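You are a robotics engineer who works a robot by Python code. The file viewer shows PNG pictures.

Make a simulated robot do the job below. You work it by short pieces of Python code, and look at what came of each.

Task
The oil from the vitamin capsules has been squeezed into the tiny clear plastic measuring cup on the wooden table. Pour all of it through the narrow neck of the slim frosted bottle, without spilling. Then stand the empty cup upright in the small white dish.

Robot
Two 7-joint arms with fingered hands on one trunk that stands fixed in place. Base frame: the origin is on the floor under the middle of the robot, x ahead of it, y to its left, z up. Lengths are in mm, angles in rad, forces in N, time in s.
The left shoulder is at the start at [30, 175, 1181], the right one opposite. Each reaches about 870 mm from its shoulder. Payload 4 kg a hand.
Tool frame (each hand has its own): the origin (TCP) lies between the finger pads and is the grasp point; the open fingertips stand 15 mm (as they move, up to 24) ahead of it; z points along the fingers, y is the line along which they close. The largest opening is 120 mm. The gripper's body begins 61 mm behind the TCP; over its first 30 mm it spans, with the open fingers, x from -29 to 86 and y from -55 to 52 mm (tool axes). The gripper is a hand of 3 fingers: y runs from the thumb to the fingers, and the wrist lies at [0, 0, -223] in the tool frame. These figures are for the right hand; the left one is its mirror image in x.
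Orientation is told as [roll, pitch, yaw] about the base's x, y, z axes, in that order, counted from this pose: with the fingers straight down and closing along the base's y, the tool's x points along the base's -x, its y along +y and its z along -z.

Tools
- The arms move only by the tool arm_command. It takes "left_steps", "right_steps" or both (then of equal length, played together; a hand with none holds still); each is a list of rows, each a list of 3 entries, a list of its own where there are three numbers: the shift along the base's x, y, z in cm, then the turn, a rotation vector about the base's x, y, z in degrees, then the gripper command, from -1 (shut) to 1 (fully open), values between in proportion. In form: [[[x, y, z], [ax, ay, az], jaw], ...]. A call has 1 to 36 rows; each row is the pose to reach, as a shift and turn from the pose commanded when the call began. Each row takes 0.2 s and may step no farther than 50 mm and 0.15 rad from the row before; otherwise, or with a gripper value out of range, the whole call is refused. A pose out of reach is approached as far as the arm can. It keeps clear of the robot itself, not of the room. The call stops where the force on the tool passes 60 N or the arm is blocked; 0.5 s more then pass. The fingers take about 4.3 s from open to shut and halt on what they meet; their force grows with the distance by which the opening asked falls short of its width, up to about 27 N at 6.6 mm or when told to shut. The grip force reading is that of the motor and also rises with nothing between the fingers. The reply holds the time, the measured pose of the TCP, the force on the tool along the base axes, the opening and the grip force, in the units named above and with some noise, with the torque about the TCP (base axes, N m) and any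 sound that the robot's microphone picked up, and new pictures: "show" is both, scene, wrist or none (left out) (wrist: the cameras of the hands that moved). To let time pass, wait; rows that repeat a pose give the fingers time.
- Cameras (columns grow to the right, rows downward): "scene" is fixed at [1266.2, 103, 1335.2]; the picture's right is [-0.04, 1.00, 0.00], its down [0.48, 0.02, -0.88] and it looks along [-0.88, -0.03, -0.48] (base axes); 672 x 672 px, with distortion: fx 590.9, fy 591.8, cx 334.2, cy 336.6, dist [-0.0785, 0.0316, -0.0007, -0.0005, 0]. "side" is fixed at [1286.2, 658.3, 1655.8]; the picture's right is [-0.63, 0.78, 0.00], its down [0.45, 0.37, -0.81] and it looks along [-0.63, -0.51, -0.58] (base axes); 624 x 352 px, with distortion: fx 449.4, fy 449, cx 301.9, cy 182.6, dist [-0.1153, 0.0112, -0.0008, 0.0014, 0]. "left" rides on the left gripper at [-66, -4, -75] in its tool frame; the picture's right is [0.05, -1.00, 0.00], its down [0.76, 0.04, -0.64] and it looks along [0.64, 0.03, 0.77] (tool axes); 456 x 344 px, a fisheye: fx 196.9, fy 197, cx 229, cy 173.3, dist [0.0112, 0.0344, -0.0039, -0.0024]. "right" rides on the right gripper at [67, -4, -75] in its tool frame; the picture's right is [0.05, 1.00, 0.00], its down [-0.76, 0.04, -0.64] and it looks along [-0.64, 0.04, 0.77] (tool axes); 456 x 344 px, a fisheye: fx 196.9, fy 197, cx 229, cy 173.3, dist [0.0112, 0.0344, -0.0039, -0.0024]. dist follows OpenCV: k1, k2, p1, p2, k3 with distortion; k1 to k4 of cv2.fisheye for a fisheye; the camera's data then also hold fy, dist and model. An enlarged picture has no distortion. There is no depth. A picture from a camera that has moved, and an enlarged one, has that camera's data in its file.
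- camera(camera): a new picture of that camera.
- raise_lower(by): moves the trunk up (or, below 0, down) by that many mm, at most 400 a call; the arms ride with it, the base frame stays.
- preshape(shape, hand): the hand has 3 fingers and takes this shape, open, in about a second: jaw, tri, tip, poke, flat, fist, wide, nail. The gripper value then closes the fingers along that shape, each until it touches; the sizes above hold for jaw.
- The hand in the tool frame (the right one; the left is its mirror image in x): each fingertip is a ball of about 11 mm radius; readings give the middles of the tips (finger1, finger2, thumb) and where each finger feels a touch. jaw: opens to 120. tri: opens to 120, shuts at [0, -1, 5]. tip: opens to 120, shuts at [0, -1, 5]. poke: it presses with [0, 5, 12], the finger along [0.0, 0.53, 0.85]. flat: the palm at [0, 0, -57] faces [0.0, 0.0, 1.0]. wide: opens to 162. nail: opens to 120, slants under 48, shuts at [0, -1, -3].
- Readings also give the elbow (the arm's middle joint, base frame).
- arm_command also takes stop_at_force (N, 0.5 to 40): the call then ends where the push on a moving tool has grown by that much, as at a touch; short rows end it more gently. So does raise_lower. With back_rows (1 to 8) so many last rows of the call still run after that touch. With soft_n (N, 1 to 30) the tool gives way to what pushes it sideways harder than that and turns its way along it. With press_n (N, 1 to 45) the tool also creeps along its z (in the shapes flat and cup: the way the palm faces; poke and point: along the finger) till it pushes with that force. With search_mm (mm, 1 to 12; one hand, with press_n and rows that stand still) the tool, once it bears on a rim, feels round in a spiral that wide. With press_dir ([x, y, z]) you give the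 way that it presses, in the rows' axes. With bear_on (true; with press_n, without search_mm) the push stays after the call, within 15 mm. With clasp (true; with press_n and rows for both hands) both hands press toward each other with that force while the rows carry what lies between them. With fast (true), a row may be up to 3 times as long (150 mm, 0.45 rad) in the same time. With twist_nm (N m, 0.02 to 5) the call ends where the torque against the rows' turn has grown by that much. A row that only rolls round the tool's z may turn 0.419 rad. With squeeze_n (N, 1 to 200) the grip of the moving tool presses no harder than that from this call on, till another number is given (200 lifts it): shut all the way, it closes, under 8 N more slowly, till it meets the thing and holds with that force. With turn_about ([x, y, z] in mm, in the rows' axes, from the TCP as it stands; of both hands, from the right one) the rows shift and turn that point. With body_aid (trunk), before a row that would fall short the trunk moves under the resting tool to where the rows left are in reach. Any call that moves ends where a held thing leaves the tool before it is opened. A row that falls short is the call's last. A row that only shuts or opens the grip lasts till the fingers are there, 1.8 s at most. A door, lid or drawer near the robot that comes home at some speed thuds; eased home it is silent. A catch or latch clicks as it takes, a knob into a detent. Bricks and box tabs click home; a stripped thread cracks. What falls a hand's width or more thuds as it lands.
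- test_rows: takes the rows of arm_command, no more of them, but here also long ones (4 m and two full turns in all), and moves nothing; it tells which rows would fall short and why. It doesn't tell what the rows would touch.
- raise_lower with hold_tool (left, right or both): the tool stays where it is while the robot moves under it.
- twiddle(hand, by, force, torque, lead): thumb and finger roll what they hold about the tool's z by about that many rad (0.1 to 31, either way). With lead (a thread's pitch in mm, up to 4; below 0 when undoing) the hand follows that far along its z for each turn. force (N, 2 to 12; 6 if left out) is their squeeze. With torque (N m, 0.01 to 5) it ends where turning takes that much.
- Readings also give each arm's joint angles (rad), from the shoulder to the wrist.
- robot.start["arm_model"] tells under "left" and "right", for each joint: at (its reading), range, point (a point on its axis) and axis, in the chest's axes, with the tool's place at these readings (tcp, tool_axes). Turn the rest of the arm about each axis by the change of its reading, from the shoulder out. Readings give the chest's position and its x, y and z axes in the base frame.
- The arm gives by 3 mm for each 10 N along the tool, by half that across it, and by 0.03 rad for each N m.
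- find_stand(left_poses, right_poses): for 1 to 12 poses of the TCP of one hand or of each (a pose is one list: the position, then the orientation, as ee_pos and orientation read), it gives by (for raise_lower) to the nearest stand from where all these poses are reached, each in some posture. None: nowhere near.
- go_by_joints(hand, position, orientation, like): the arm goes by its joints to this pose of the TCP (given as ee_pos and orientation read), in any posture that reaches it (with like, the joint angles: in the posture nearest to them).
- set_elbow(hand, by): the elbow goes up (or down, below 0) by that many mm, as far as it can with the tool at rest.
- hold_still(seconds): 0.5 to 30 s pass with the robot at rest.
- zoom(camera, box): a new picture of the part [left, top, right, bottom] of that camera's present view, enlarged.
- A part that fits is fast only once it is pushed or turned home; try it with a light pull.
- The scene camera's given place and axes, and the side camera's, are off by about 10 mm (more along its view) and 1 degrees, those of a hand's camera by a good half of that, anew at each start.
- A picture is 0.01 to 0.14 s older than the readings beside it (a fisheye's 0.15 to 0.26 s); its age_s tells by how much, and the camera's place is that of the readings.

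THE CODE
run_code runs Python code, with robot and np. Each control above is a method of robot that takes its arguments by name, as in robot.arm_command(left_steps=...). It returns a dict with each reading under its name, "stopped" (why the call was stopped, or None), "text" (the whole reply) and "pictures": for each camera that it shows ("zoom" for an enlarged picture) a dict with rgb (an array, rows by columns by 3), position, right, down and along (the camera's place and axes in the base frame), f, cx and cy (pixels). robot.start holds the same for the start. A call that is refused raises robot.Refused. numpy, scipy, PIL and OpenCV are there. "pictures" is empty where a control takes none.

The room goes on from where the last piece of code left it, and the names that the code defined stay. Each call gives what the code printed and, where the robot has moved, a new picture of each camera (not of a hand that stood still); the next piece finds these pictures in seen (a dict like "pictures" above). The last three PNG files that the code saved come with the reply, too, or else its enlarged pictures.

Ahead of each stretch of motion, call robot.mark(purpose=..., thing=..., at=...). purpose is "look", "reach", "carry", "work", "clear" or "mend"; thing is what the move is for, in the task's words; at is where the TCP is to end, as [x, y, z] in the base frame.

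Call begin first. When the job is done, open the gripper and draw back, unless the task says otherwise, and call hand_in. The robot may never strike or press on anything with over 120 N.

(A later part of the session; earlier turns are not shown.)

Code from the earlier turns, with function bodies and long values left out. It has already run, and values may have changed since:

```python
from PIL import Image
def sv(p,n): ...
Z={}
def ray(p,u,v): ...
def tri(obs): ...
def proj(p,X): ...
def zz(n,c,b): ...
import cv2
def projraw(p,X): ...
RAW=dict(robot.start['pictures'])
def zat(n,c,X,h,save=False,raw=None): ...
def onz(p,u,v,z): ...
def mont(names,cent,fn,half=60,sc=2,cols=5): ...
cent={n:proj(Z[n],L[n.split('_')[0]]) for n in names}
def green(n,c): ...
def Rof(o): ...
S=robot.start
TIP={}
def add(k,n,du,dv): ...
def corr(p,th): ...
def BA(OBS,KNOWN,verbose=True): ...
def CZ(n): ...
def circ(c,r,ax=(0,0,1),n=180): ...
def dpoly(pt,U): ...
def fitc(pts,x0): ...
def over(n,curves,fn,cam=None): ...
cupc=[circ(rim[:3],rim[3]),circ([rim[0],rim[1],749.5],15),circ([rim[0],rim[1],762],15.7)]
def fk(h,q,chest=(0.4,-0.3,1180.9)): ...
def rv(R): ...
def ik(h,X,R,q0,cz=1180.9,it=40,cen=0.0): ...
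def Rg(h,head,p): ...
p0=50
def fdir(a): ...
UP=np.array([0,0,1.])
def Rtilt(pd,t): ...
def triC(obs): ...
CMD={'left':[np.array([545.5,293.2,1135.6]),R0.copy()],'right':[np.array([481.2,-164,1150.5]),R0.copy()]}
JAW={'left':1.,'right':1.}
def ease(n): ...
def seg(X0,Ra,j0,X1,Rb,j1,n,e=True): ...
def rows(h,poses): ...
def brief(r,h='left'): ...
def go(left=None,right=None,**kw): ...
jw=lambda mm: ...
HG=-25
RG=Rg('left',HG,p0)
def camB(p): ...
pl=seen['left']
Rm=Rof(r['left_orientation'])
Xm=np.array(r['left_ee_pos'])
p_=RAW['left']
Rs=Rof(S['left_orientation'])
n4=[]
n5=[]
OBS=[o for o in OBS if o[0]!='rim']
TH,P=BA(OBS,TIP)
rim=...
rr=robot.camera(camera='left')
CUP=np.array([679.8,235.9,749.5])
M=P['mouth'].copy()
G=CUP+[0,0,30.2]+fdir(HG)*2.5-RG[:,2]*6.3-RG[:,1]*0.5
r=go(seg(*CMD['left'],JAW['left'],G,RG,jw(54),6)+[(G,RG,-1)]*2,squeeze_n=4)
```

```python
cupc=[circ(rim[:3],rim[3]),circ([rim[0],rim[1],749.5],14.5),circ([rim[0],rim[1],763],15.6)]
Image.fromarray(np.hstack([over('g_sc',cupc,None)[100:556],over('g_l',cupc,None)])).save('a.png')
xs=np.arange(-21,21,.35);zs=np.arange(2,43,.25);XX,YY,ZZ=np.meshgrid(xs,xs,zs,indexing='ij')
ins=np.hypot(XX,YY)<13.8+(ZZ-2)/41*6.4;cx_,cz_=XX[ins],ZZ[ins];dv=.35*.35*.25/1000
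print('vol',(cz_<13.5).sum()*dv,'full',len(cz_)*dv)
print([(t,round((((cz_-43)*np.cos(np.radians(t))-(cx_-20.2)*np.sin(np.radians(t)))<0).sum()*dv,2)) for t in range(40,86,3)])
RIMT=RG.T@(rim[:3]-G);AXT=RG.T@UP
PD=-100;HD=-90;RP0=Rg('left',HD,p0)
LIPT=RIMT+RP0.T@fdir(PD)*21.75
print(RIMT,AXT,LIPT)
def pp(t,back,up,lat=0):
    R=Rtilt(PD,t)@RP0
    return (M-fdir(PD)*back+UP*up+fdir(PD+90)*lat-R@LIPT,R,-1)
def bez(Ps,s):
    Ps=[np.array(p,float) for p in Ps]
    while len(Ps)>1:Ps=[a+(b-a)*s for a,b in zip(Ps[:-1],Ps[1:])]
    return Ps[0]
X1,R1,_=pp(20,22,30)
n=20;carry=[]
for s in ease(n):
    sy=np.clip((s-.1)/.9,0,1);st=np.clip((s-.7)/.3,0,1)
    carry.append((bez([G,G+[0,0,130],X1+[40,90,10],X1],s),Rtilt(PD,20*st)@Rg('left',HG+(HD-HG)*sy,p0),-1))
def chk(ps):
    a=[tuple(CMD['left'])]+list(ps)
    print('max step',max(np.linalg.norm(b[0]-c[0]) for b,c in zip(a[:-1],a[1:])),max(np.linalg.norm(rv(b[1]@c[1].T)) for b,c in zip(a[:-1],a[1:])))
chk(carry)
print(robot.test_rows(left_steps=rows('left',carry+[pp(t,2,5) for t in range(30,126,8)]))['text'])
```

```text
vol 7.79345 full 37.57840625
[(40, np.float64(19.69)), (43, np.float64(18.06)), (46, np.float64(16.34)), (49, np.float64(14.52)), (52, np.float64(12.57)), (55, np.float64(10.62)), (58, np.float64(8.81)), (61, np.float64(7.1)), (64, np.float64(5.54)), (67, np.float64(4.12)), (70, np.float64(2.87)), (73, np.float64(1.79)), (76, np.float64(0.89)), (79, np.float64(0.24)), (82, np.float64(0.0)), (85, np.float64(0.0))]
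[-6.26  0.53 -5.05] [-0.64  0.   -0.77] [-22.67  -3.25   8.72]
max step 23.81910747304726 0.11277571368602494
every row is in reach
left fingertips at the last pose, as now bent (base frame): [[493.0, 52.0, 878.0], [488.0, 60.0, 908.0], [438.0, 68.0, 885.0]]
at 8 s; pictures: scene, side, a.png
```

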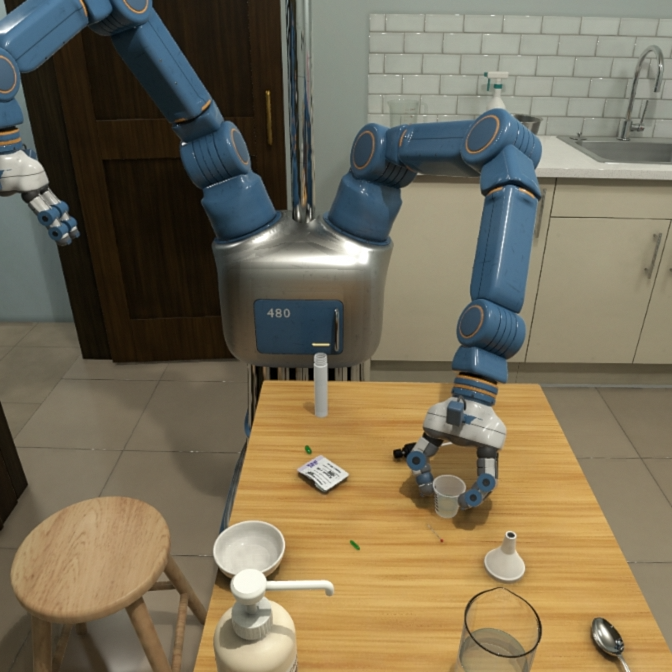

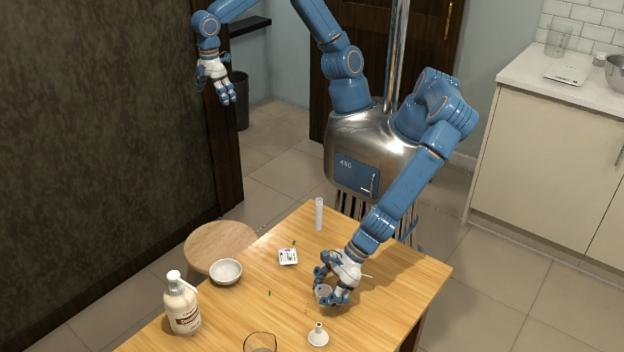

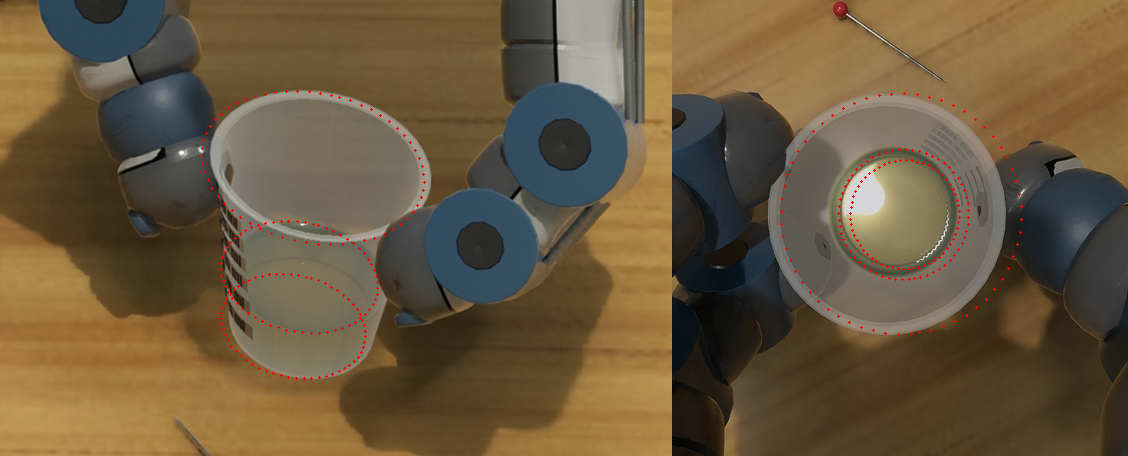

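```python
robot.mark(purpose='carry',thing='measuring cup of oil, to the neck of the slim frosted bottle',at=[float(v) for v in X1])
r=go(carry,show='wrist')
LOG={}
def snap(tag,r,ctr=None,hs=45):
    X,R=CMD['left'];c=(X+R@RIMT+M)/2 if ctr is None else ctr
    pl=robot.camera(camera='left')['pictures']['left']
    zat(tag+'_sc','scene',c,hs,True);zat(tag+'_sd','side',c,45,True);zat(tag+'_l','left',c,85,True,raw=pl)
    LOG[tag]=dict(r=r,cmd=(X.copy(),R.copy()),pl=pl)
snap('p20',r)
```

```text
t 12.6 stopped None
  ee_pos [472.4, 107.0, 891.8]
  orientation [0.062, -0.35, -1.606]
  contact_force [-0.4, -0.5, 0.1]
  opening 31.2
  gripper_force 4.0
  fingertips [[-15.6, 28.5, 4.6], [15.0, 26.0, 5.0], [0.2, -26.8, 2.8]]
  joint angles [0.389, 0.681, 0.501, 1.901, -0.531, 0.637, 0.405]
  elbow [254.2, 328.2, 1282.2]
  chest [-0.2, -0.6, 1082.3]  cmd [472.24 105.88 891.59] rot err [ 0.19  0.07 -0.19]
   left_touch: [[-12.9, 20.0, 2.4], [11.1, 18.6, 6.4], [-1.2, -18.0, 2.2]]
at 13 s; pictures: scene, left, side, p20_sc.png, p20_sd.png, p20_l.png
```

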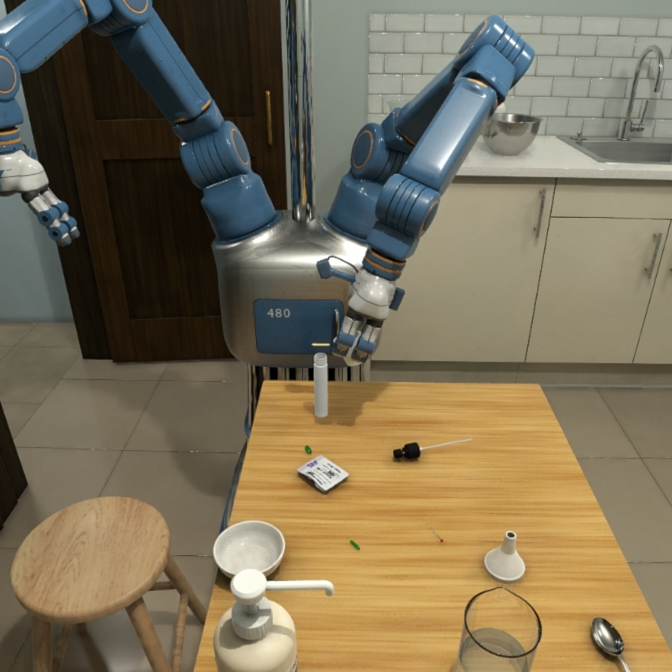

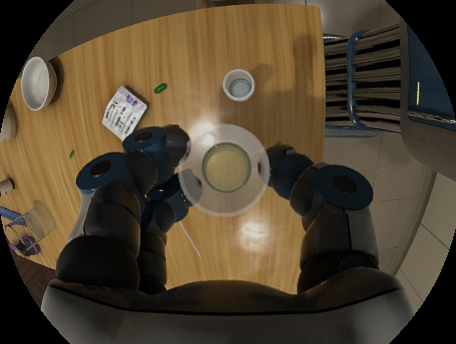

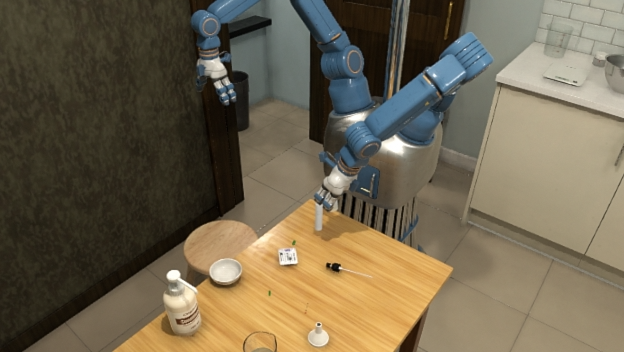

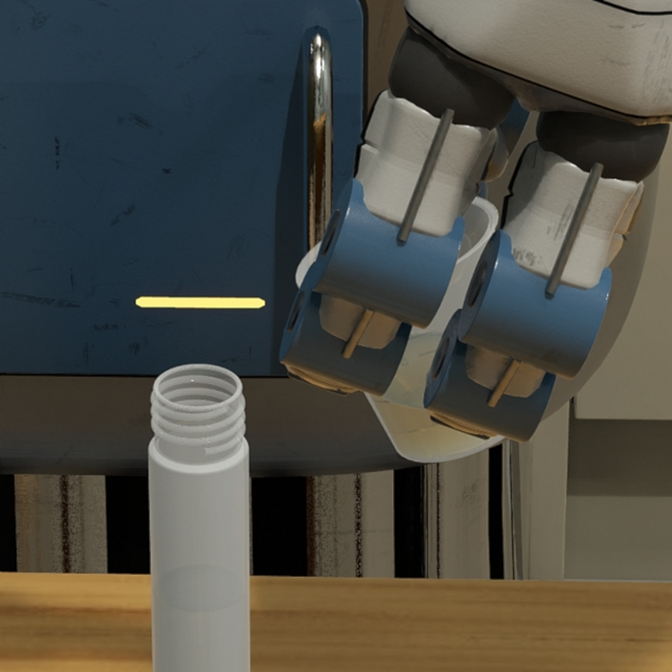

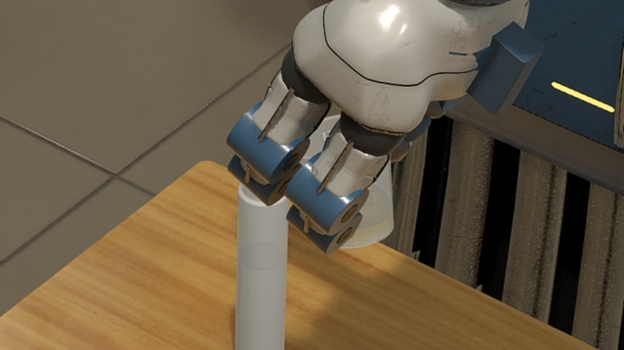

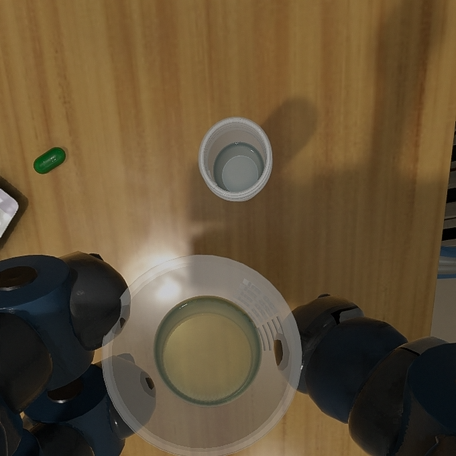

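```python
zz('p20_cup','left',[170,115,280,225]);zz('p20_m','left',[209,55,269,115])
X,R=CMD['left']
def cupcur(X,R): return [circ(X+R@RIMT,21.75,R@AXT),circ(X+R@(RIMT-43*AXT),14.5,R@AXT)]
Image.fromarray(np.hstack([over('p20_cup',cupcur(X,R),None),over('p20_m',[circ(M,9.4)],None)])).resize((1824,912),Image.BICUBIC).save('a.png')
over('p20_sc',cupcur(X,R)+[circ(M,9.4)],'b.png');
```

```text
at 13 s; pictures: p20_m.png, a.png, b.png
```

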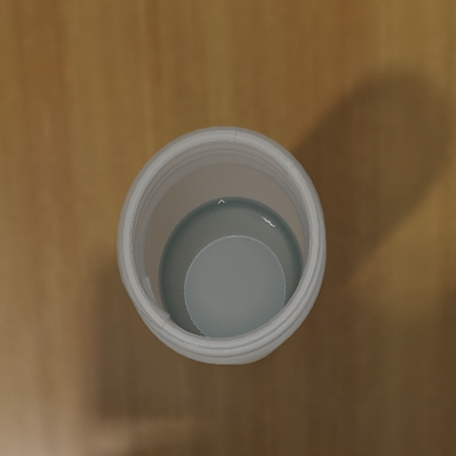

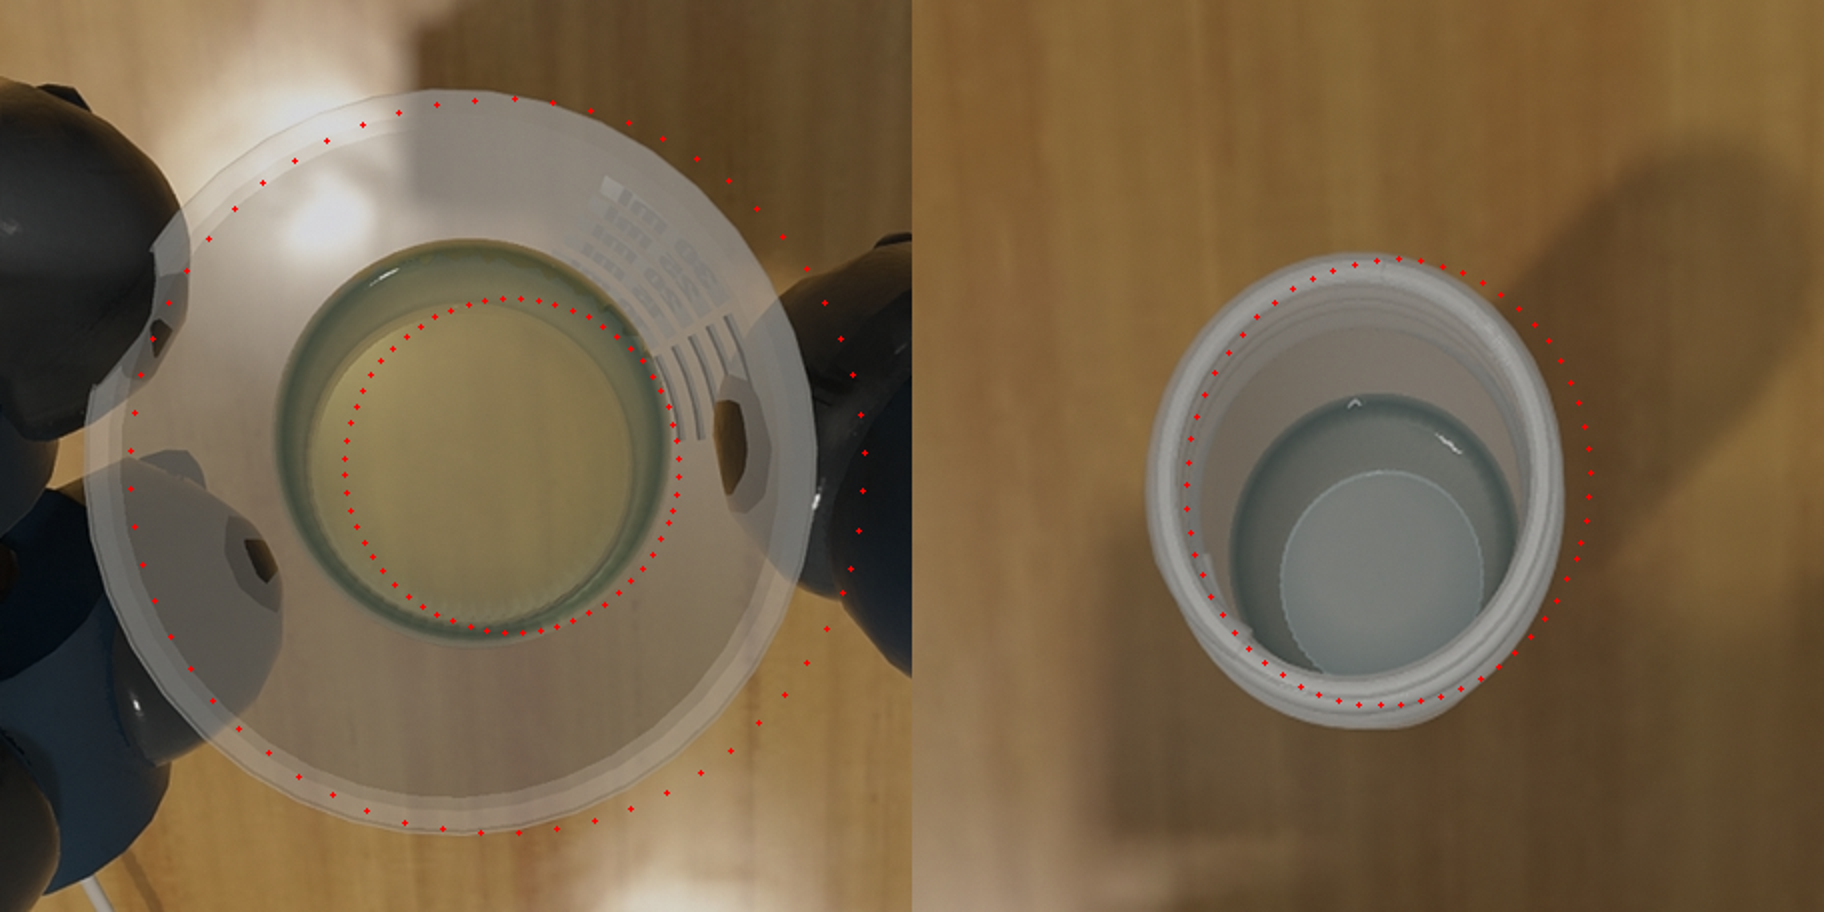

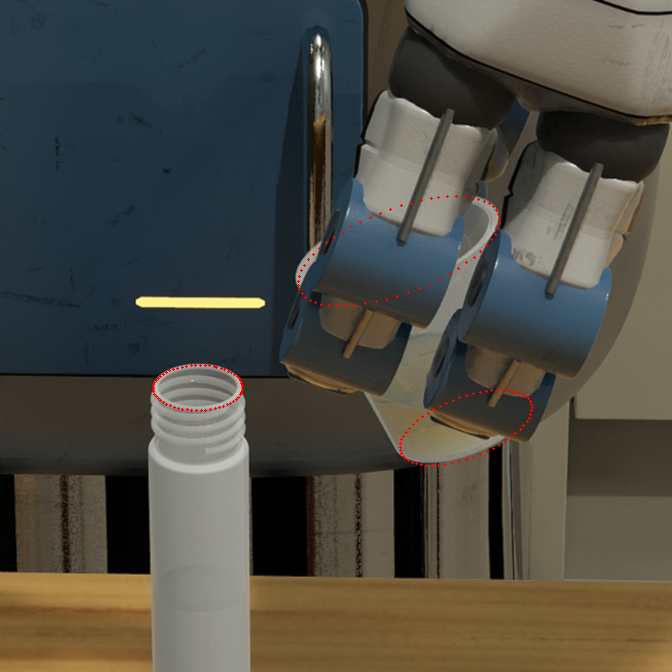

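```python
RIMT=RIMT+[0,1.1,0];LIPT=RIMT+RP0.T@fdir(PD)*21.75
def pseg(a,b,n,e=True):
    a,b=np.array(a,float),np.array(b,float)
    return [pp(*(a+(b-a)*s)) for s in (ease(n) if e else np.arange(1,n+1)/n)]
ps=pseg([20,22,30,0],[50,3,8,0],12);chk(ps)
robot.mark(purpose='work',thing='pour the oil from the measuring cup into the slim frosted bottle',at=[float(v) for v in pp(110,0,4)[0]])
r=go(ps)
def look(tag,r):
    X,R=CMD['left'];c=(X+R@RIMT+M)/2
    pl=robot.camera(camera='left')['pictures']['left']
    zat(tag+'_sc','scene',c,40);zat(tag+'_l','left',c,75,raw=pl);zat(tag+'_m','left',M+[0,0,3],34,raw=pl)
    LOG[tag]=dict(r=r,cmd=(X.copy(),R.copy()),pl=pl)
    cv=cupcur(X,R)+[circ(M,9.4)]
    Image.fromarray(np.hstack([over(tag+'_l',cv,None),over(tag+'_m',cv,None)])).resize((1824,912),Image.BICUBIC).save('a.png')
    over(tag+'_sc',cv,'b.png')
look('p50',r)
```

```text
max step 3.0908750486891106 0.06484382984840052
t 15.5 stopped None
  ee_pos [467.8, 83.7, 881.1]
  orientation [0.135, 0.166, -1.613]
  contact_force [0.0, -0.6, 0.5]
  opening 31.2
  gripper_force 3.8
  fingertips [[-15.6, 28.5, 4.6], [15.0, 26.0, 5.0], [0.2, -26.8, 2.8]]
  joint angles [-0.188, 0.728, 0.138, 1.925, -0.981, 0.775, 1.033]
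  elbow [274.1, 202.4, 1312.2]
  chest [-0.1, -0.8, 1082.1]  cmd [467.23  83.75 881.62] rot err [ 0.03  0.01 -0.17]
   left_touch: [[-13.0, 19.8, 1.4], [11.4, 18.0, 6.1], [-0.8, -18.7, 2.4]]
at 16 s; pictures: scene, left, side, a.png, b.png
```

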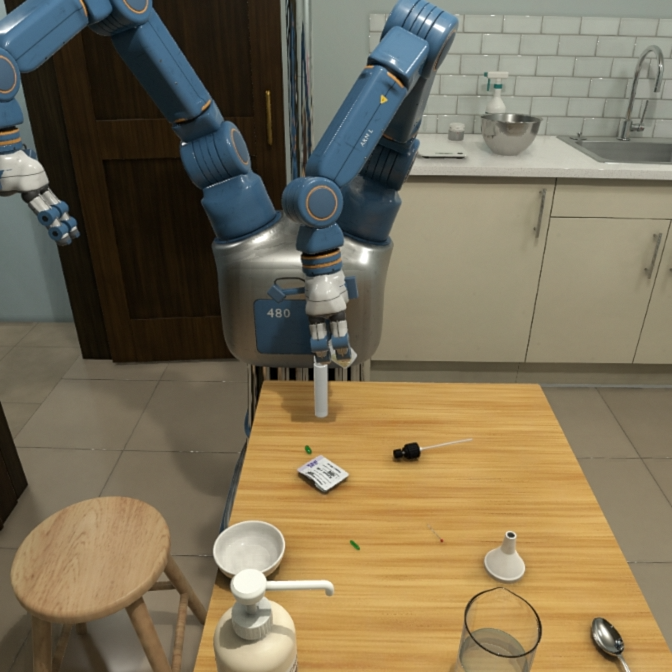

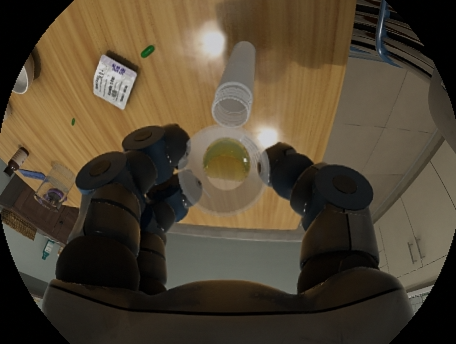

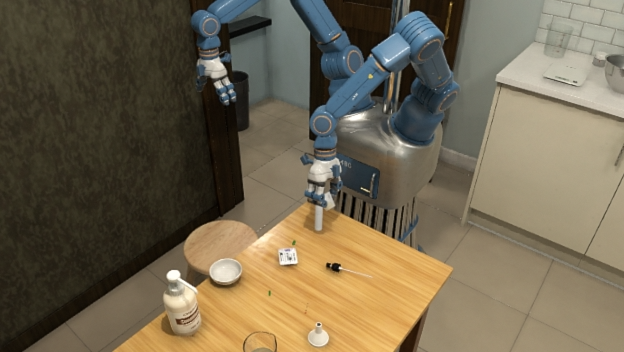

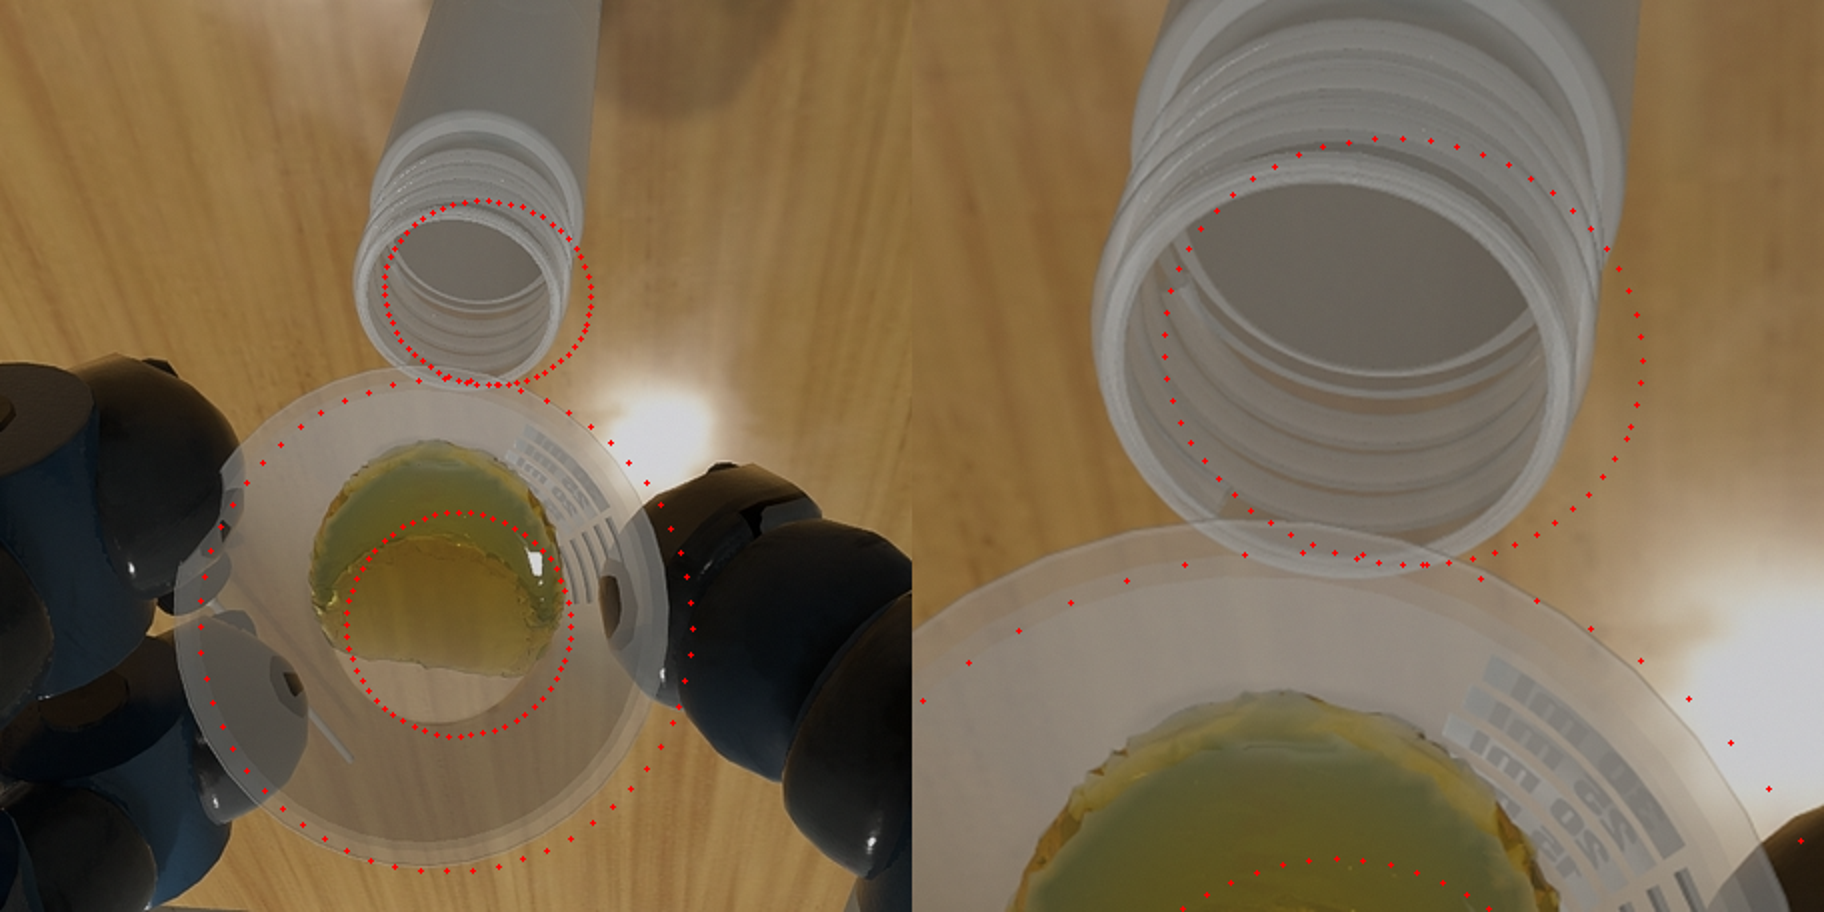

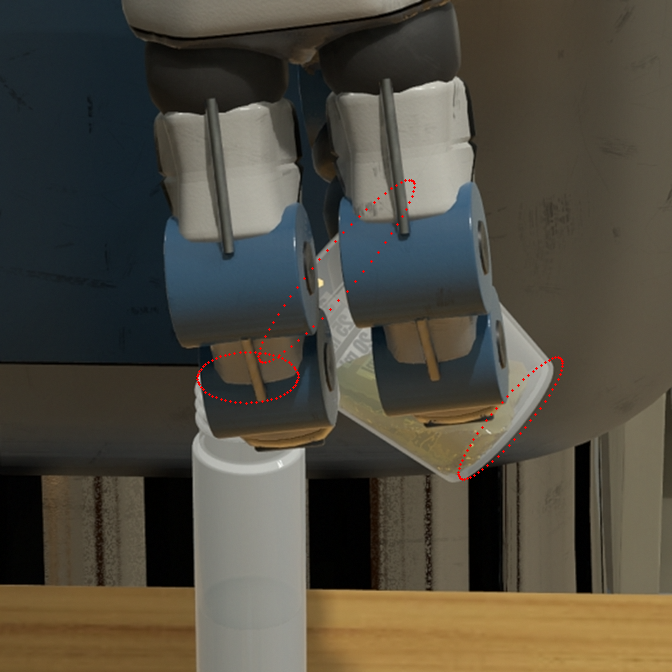

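```python
def prof(t): return (t,np.interp(t,[50,60,85,120],[3,3,3,2]),np.interp(t,[50,60,70,85,120],[8,6,5,4,4]),0)
ps=[pp(*prof(t)) for t in [51,52.5,54,55.5,57,58.3,59.5,60.6,61.7,62.7,63.7,64.7,65.7,66.7,67.5,68]];chk(ps)
r=go(ps)
look('p68',r)
```

```text
max step 0.43740667967554997 0.026179938779915056
t 19.6 stopped None
  ee_pos [467.2, 79.5, 885.0]
  orientation [0.185, 0.473, -1.596]
  contact_force [-0.9, -0.7, 0.1]
  opening 31.6
  gripper_force 3.8
  fingertips [[-16.2, 27.9, 5.6], [15.0, 26.0, 5.0], [0.2, -26.8, 2.8]]
  joint angles [-0.408, 0.84, 0.031, 1.869, -1.096, 0.998, 1.218]
  elbow [281.9, 140.2, 1302.3]
  chest [-0.2, -0.7, 1082.1]  cmd [466.38  78.93 884.64] rot err [-0.2  -0.14 -0.13]
   left_touch: [[-14.0, 20.8, 1.8], [10.6, 18.5, 6.3], [-0.9, -16.8, 0.8]]
at 21 s; pictures: scene, left, side, a.png, b.png
```

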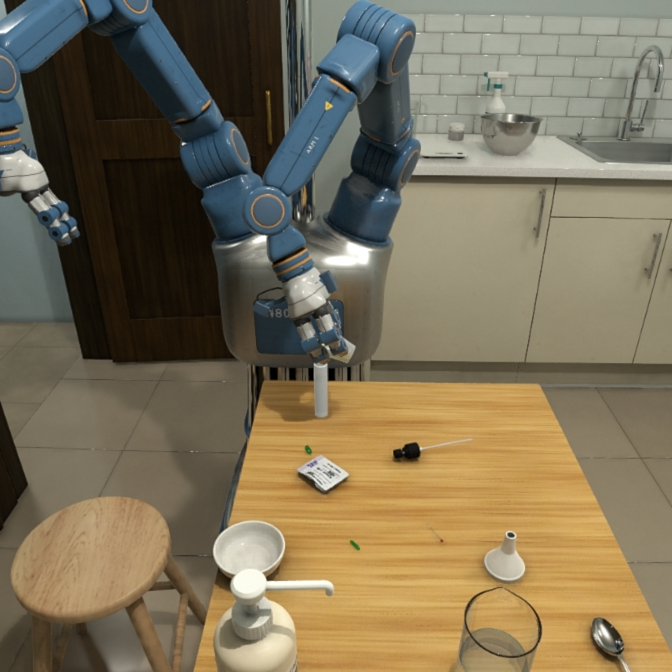

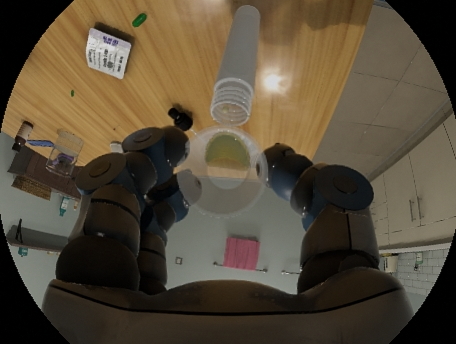

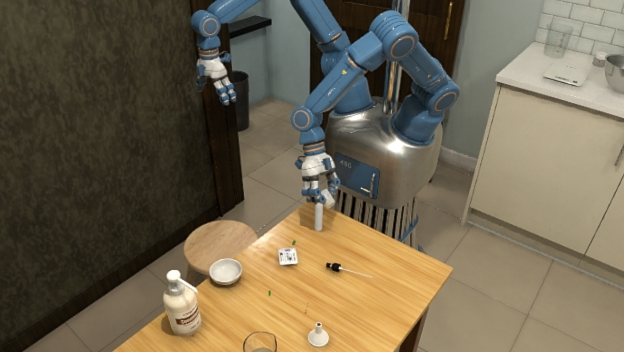

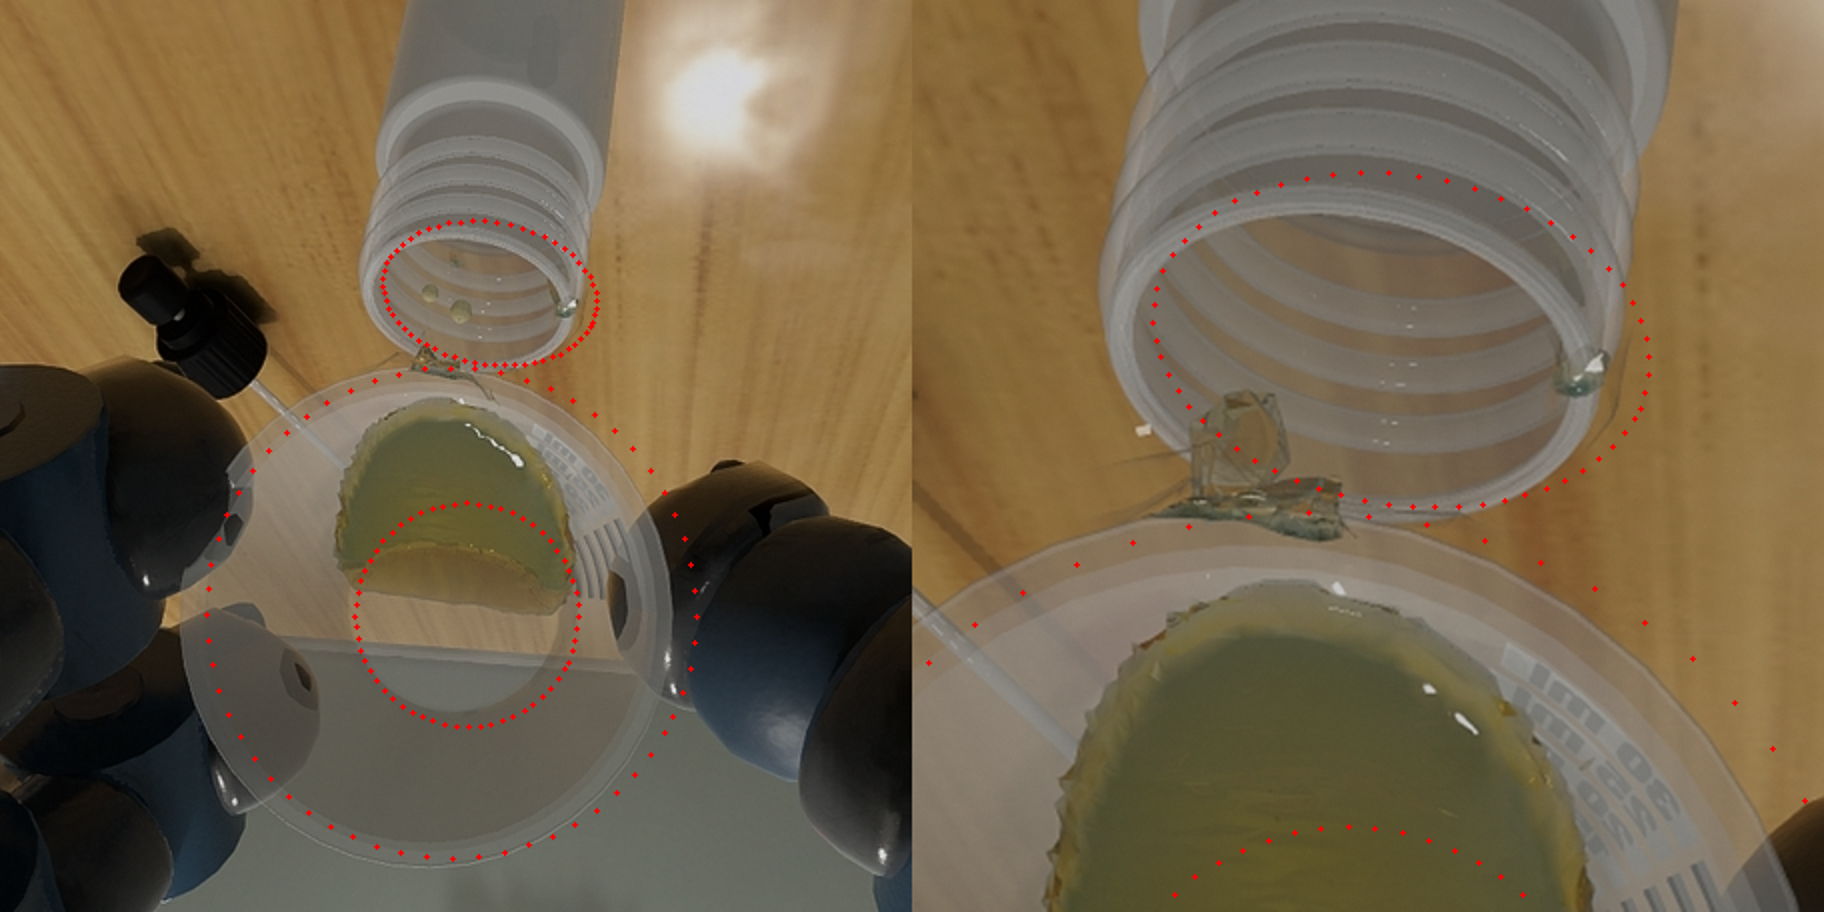

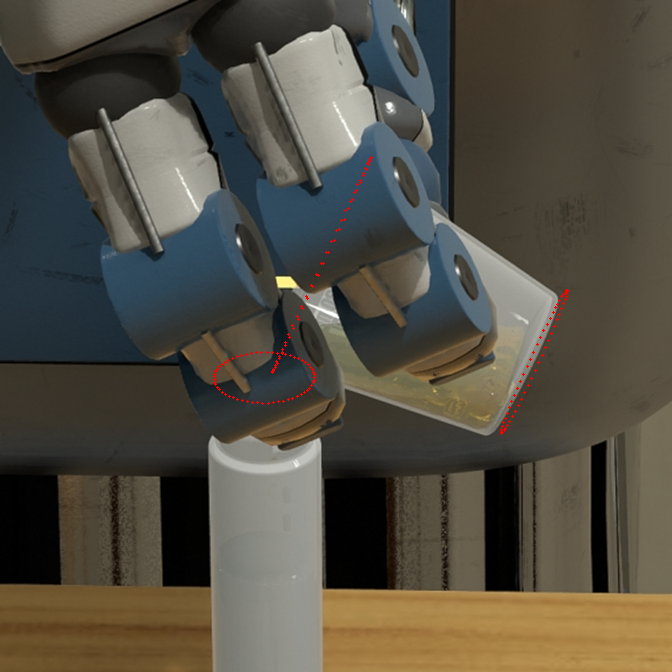

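```python
def prof(t): return (t,np.interp(t,[50,60,85,120],[3,3,3,2.5]),np.interp(t,[50,60,68,80,120],[8,6,5.2,3.6,3.6]),np.interp(t,[68,72],[0,-.9]))
ps=[pp(*prof(t)) for t in np.linspace(69,92,24)];chk(ps)
r=go(ps)
look('p92',r)
```

```text
max step 0.4379512195112063 0.01745329251994368
t 26.5 stopped None
  ee_pos [464.5, 70.9, 888.2]
  orientation [0.276, 0.89, -1.535]
  contact_force [0.6, -0.2, -0.2]
  opening 31.7
  gripper_force 3.2
  fingertips [[-14.6, 27.2, 4.8], [16.3, 25.8, 4.1], [-0.2, -28.0, 3.6]]
  joint angles [-0.616, 1.07, -0.079, 1.726, -1.138, 1.321, 1.316]
  elbow [285.2, 54.8, 1265.7]
  chest [-0.2, -0.6, 1082.1]  cmd [463.95  70.28 887.93] rot err [ 0.06  0.11 -0.  ]
   left_touch: [[-12.3, 19.0, 1.6], [11.3, 18.9, 6.7], [-0.6, -17.6, 2.2]]
at 29 s; pictures: scene, left, side, a.png, b.png
```

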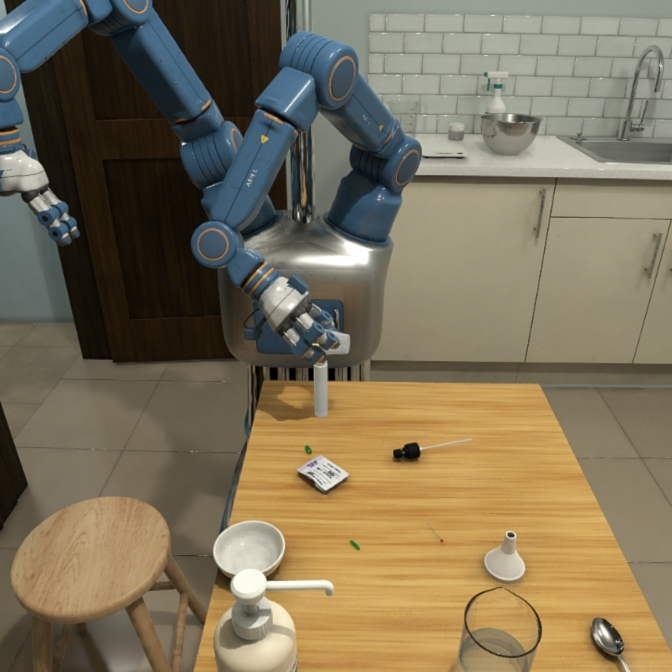

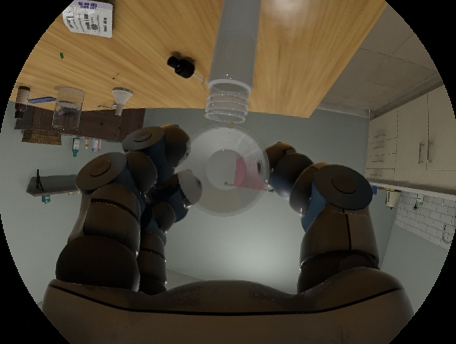

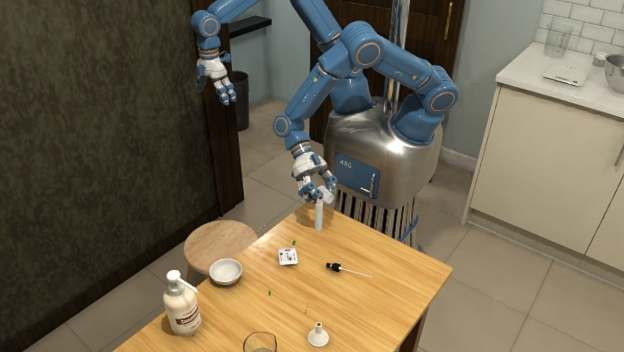

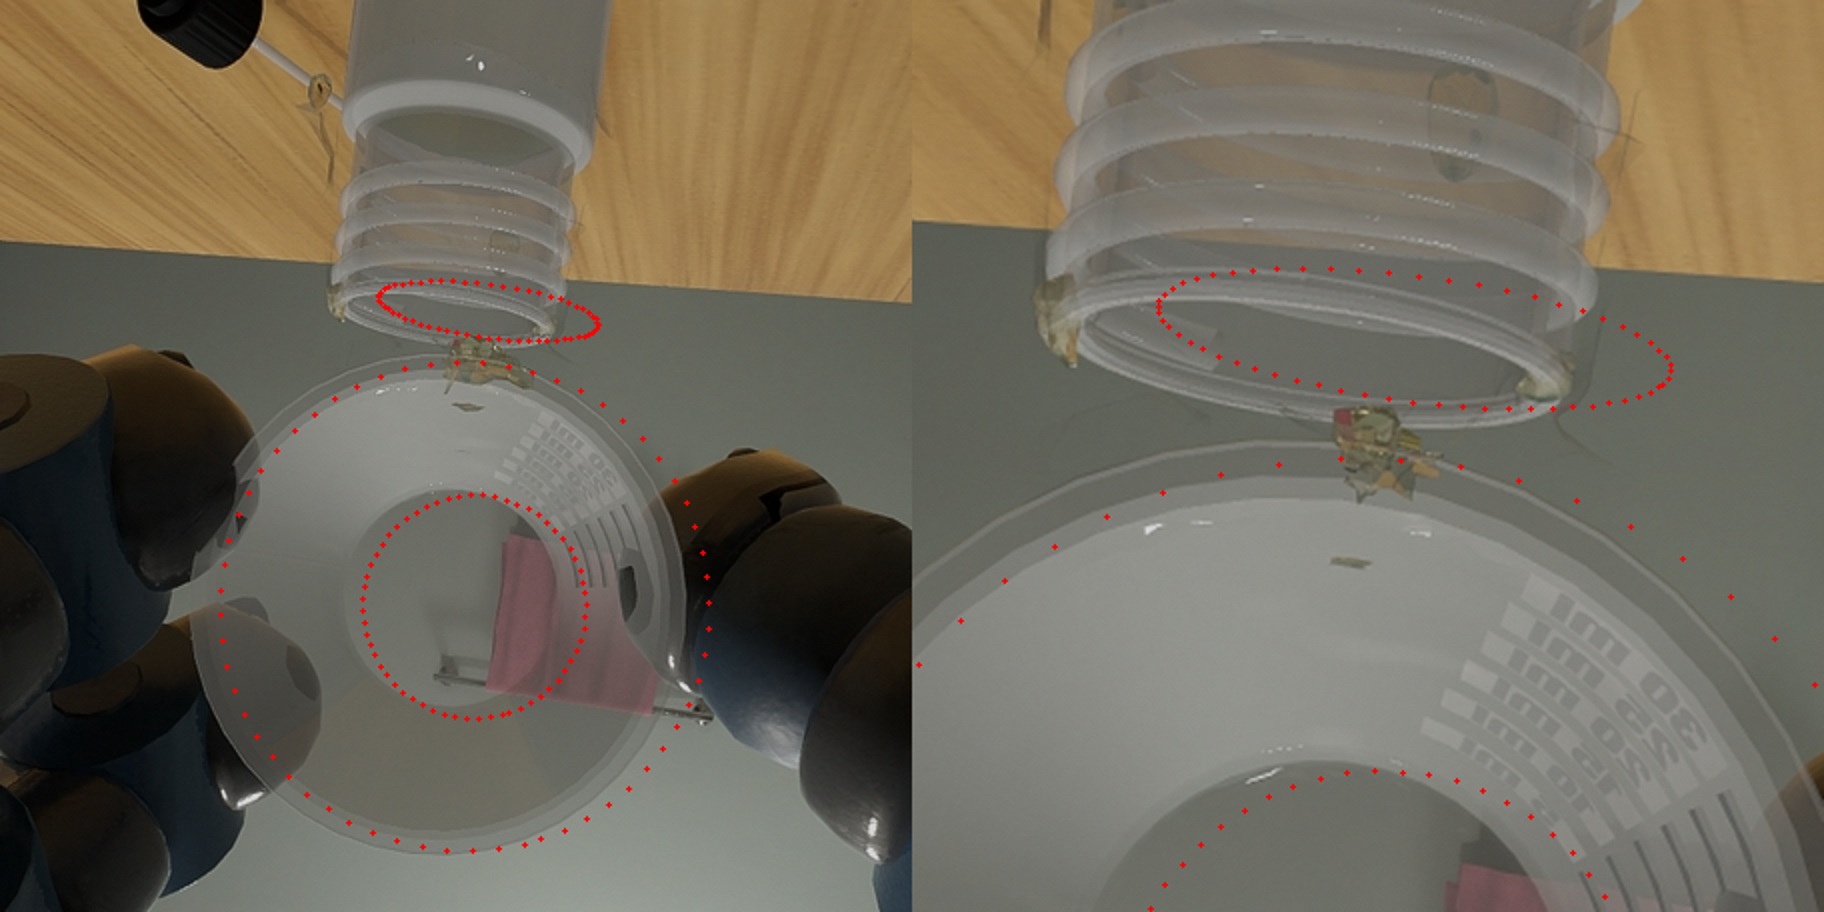

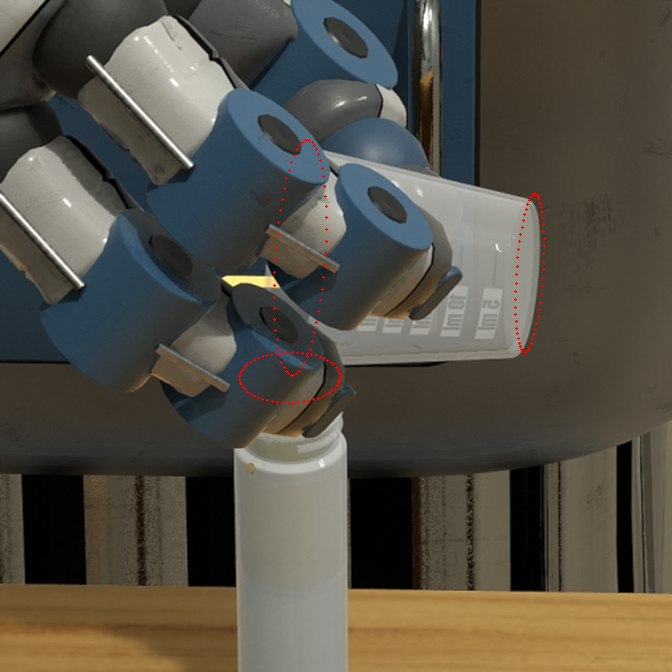

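```python
ps=pseg(prof(92),[112,2.0,3.6,0.3],14);chk(ps)
ps+=[ps[-1]]*10
r=go(ps)
look('p112',r)
zat('bb','scene',[M[0],M[1],790],42,True);
```

```text
max step 1.0064428706042041 0.03714549136897555
t 35.1 stopped None
  ee_pos [463.2, 60.8, 888.5]
  orientation [0.487, 1.221, -1.347]
  contact_force [-1.6, 1.0, 0.5]
  opening 32.0
  gripper_force 3.7
  fingertips [[-15.9, 28.8, 4.8], [14.7, 26.6, 5.3], [0.2, -27.7, 4.1]]
  joint angles [-0.712, 1.299, -0.148, 1.566, -1.161, 1.58, 1.328]
  elbow [282.8, -4.5, 1207.1]
  chest [-0.2, -0.7, 1082.7]  cmd [463.52  60.93 888.95] rot err [-0.16  0.08  0.12]
   left_touch: [[-14.0, 20.0, 1.2], [11.3, 17.9, 5.7], [-0.4, -16.4, 2.4]]
at 36 s; pictures: scene, left, side, a.png, b.png, bb.png
```

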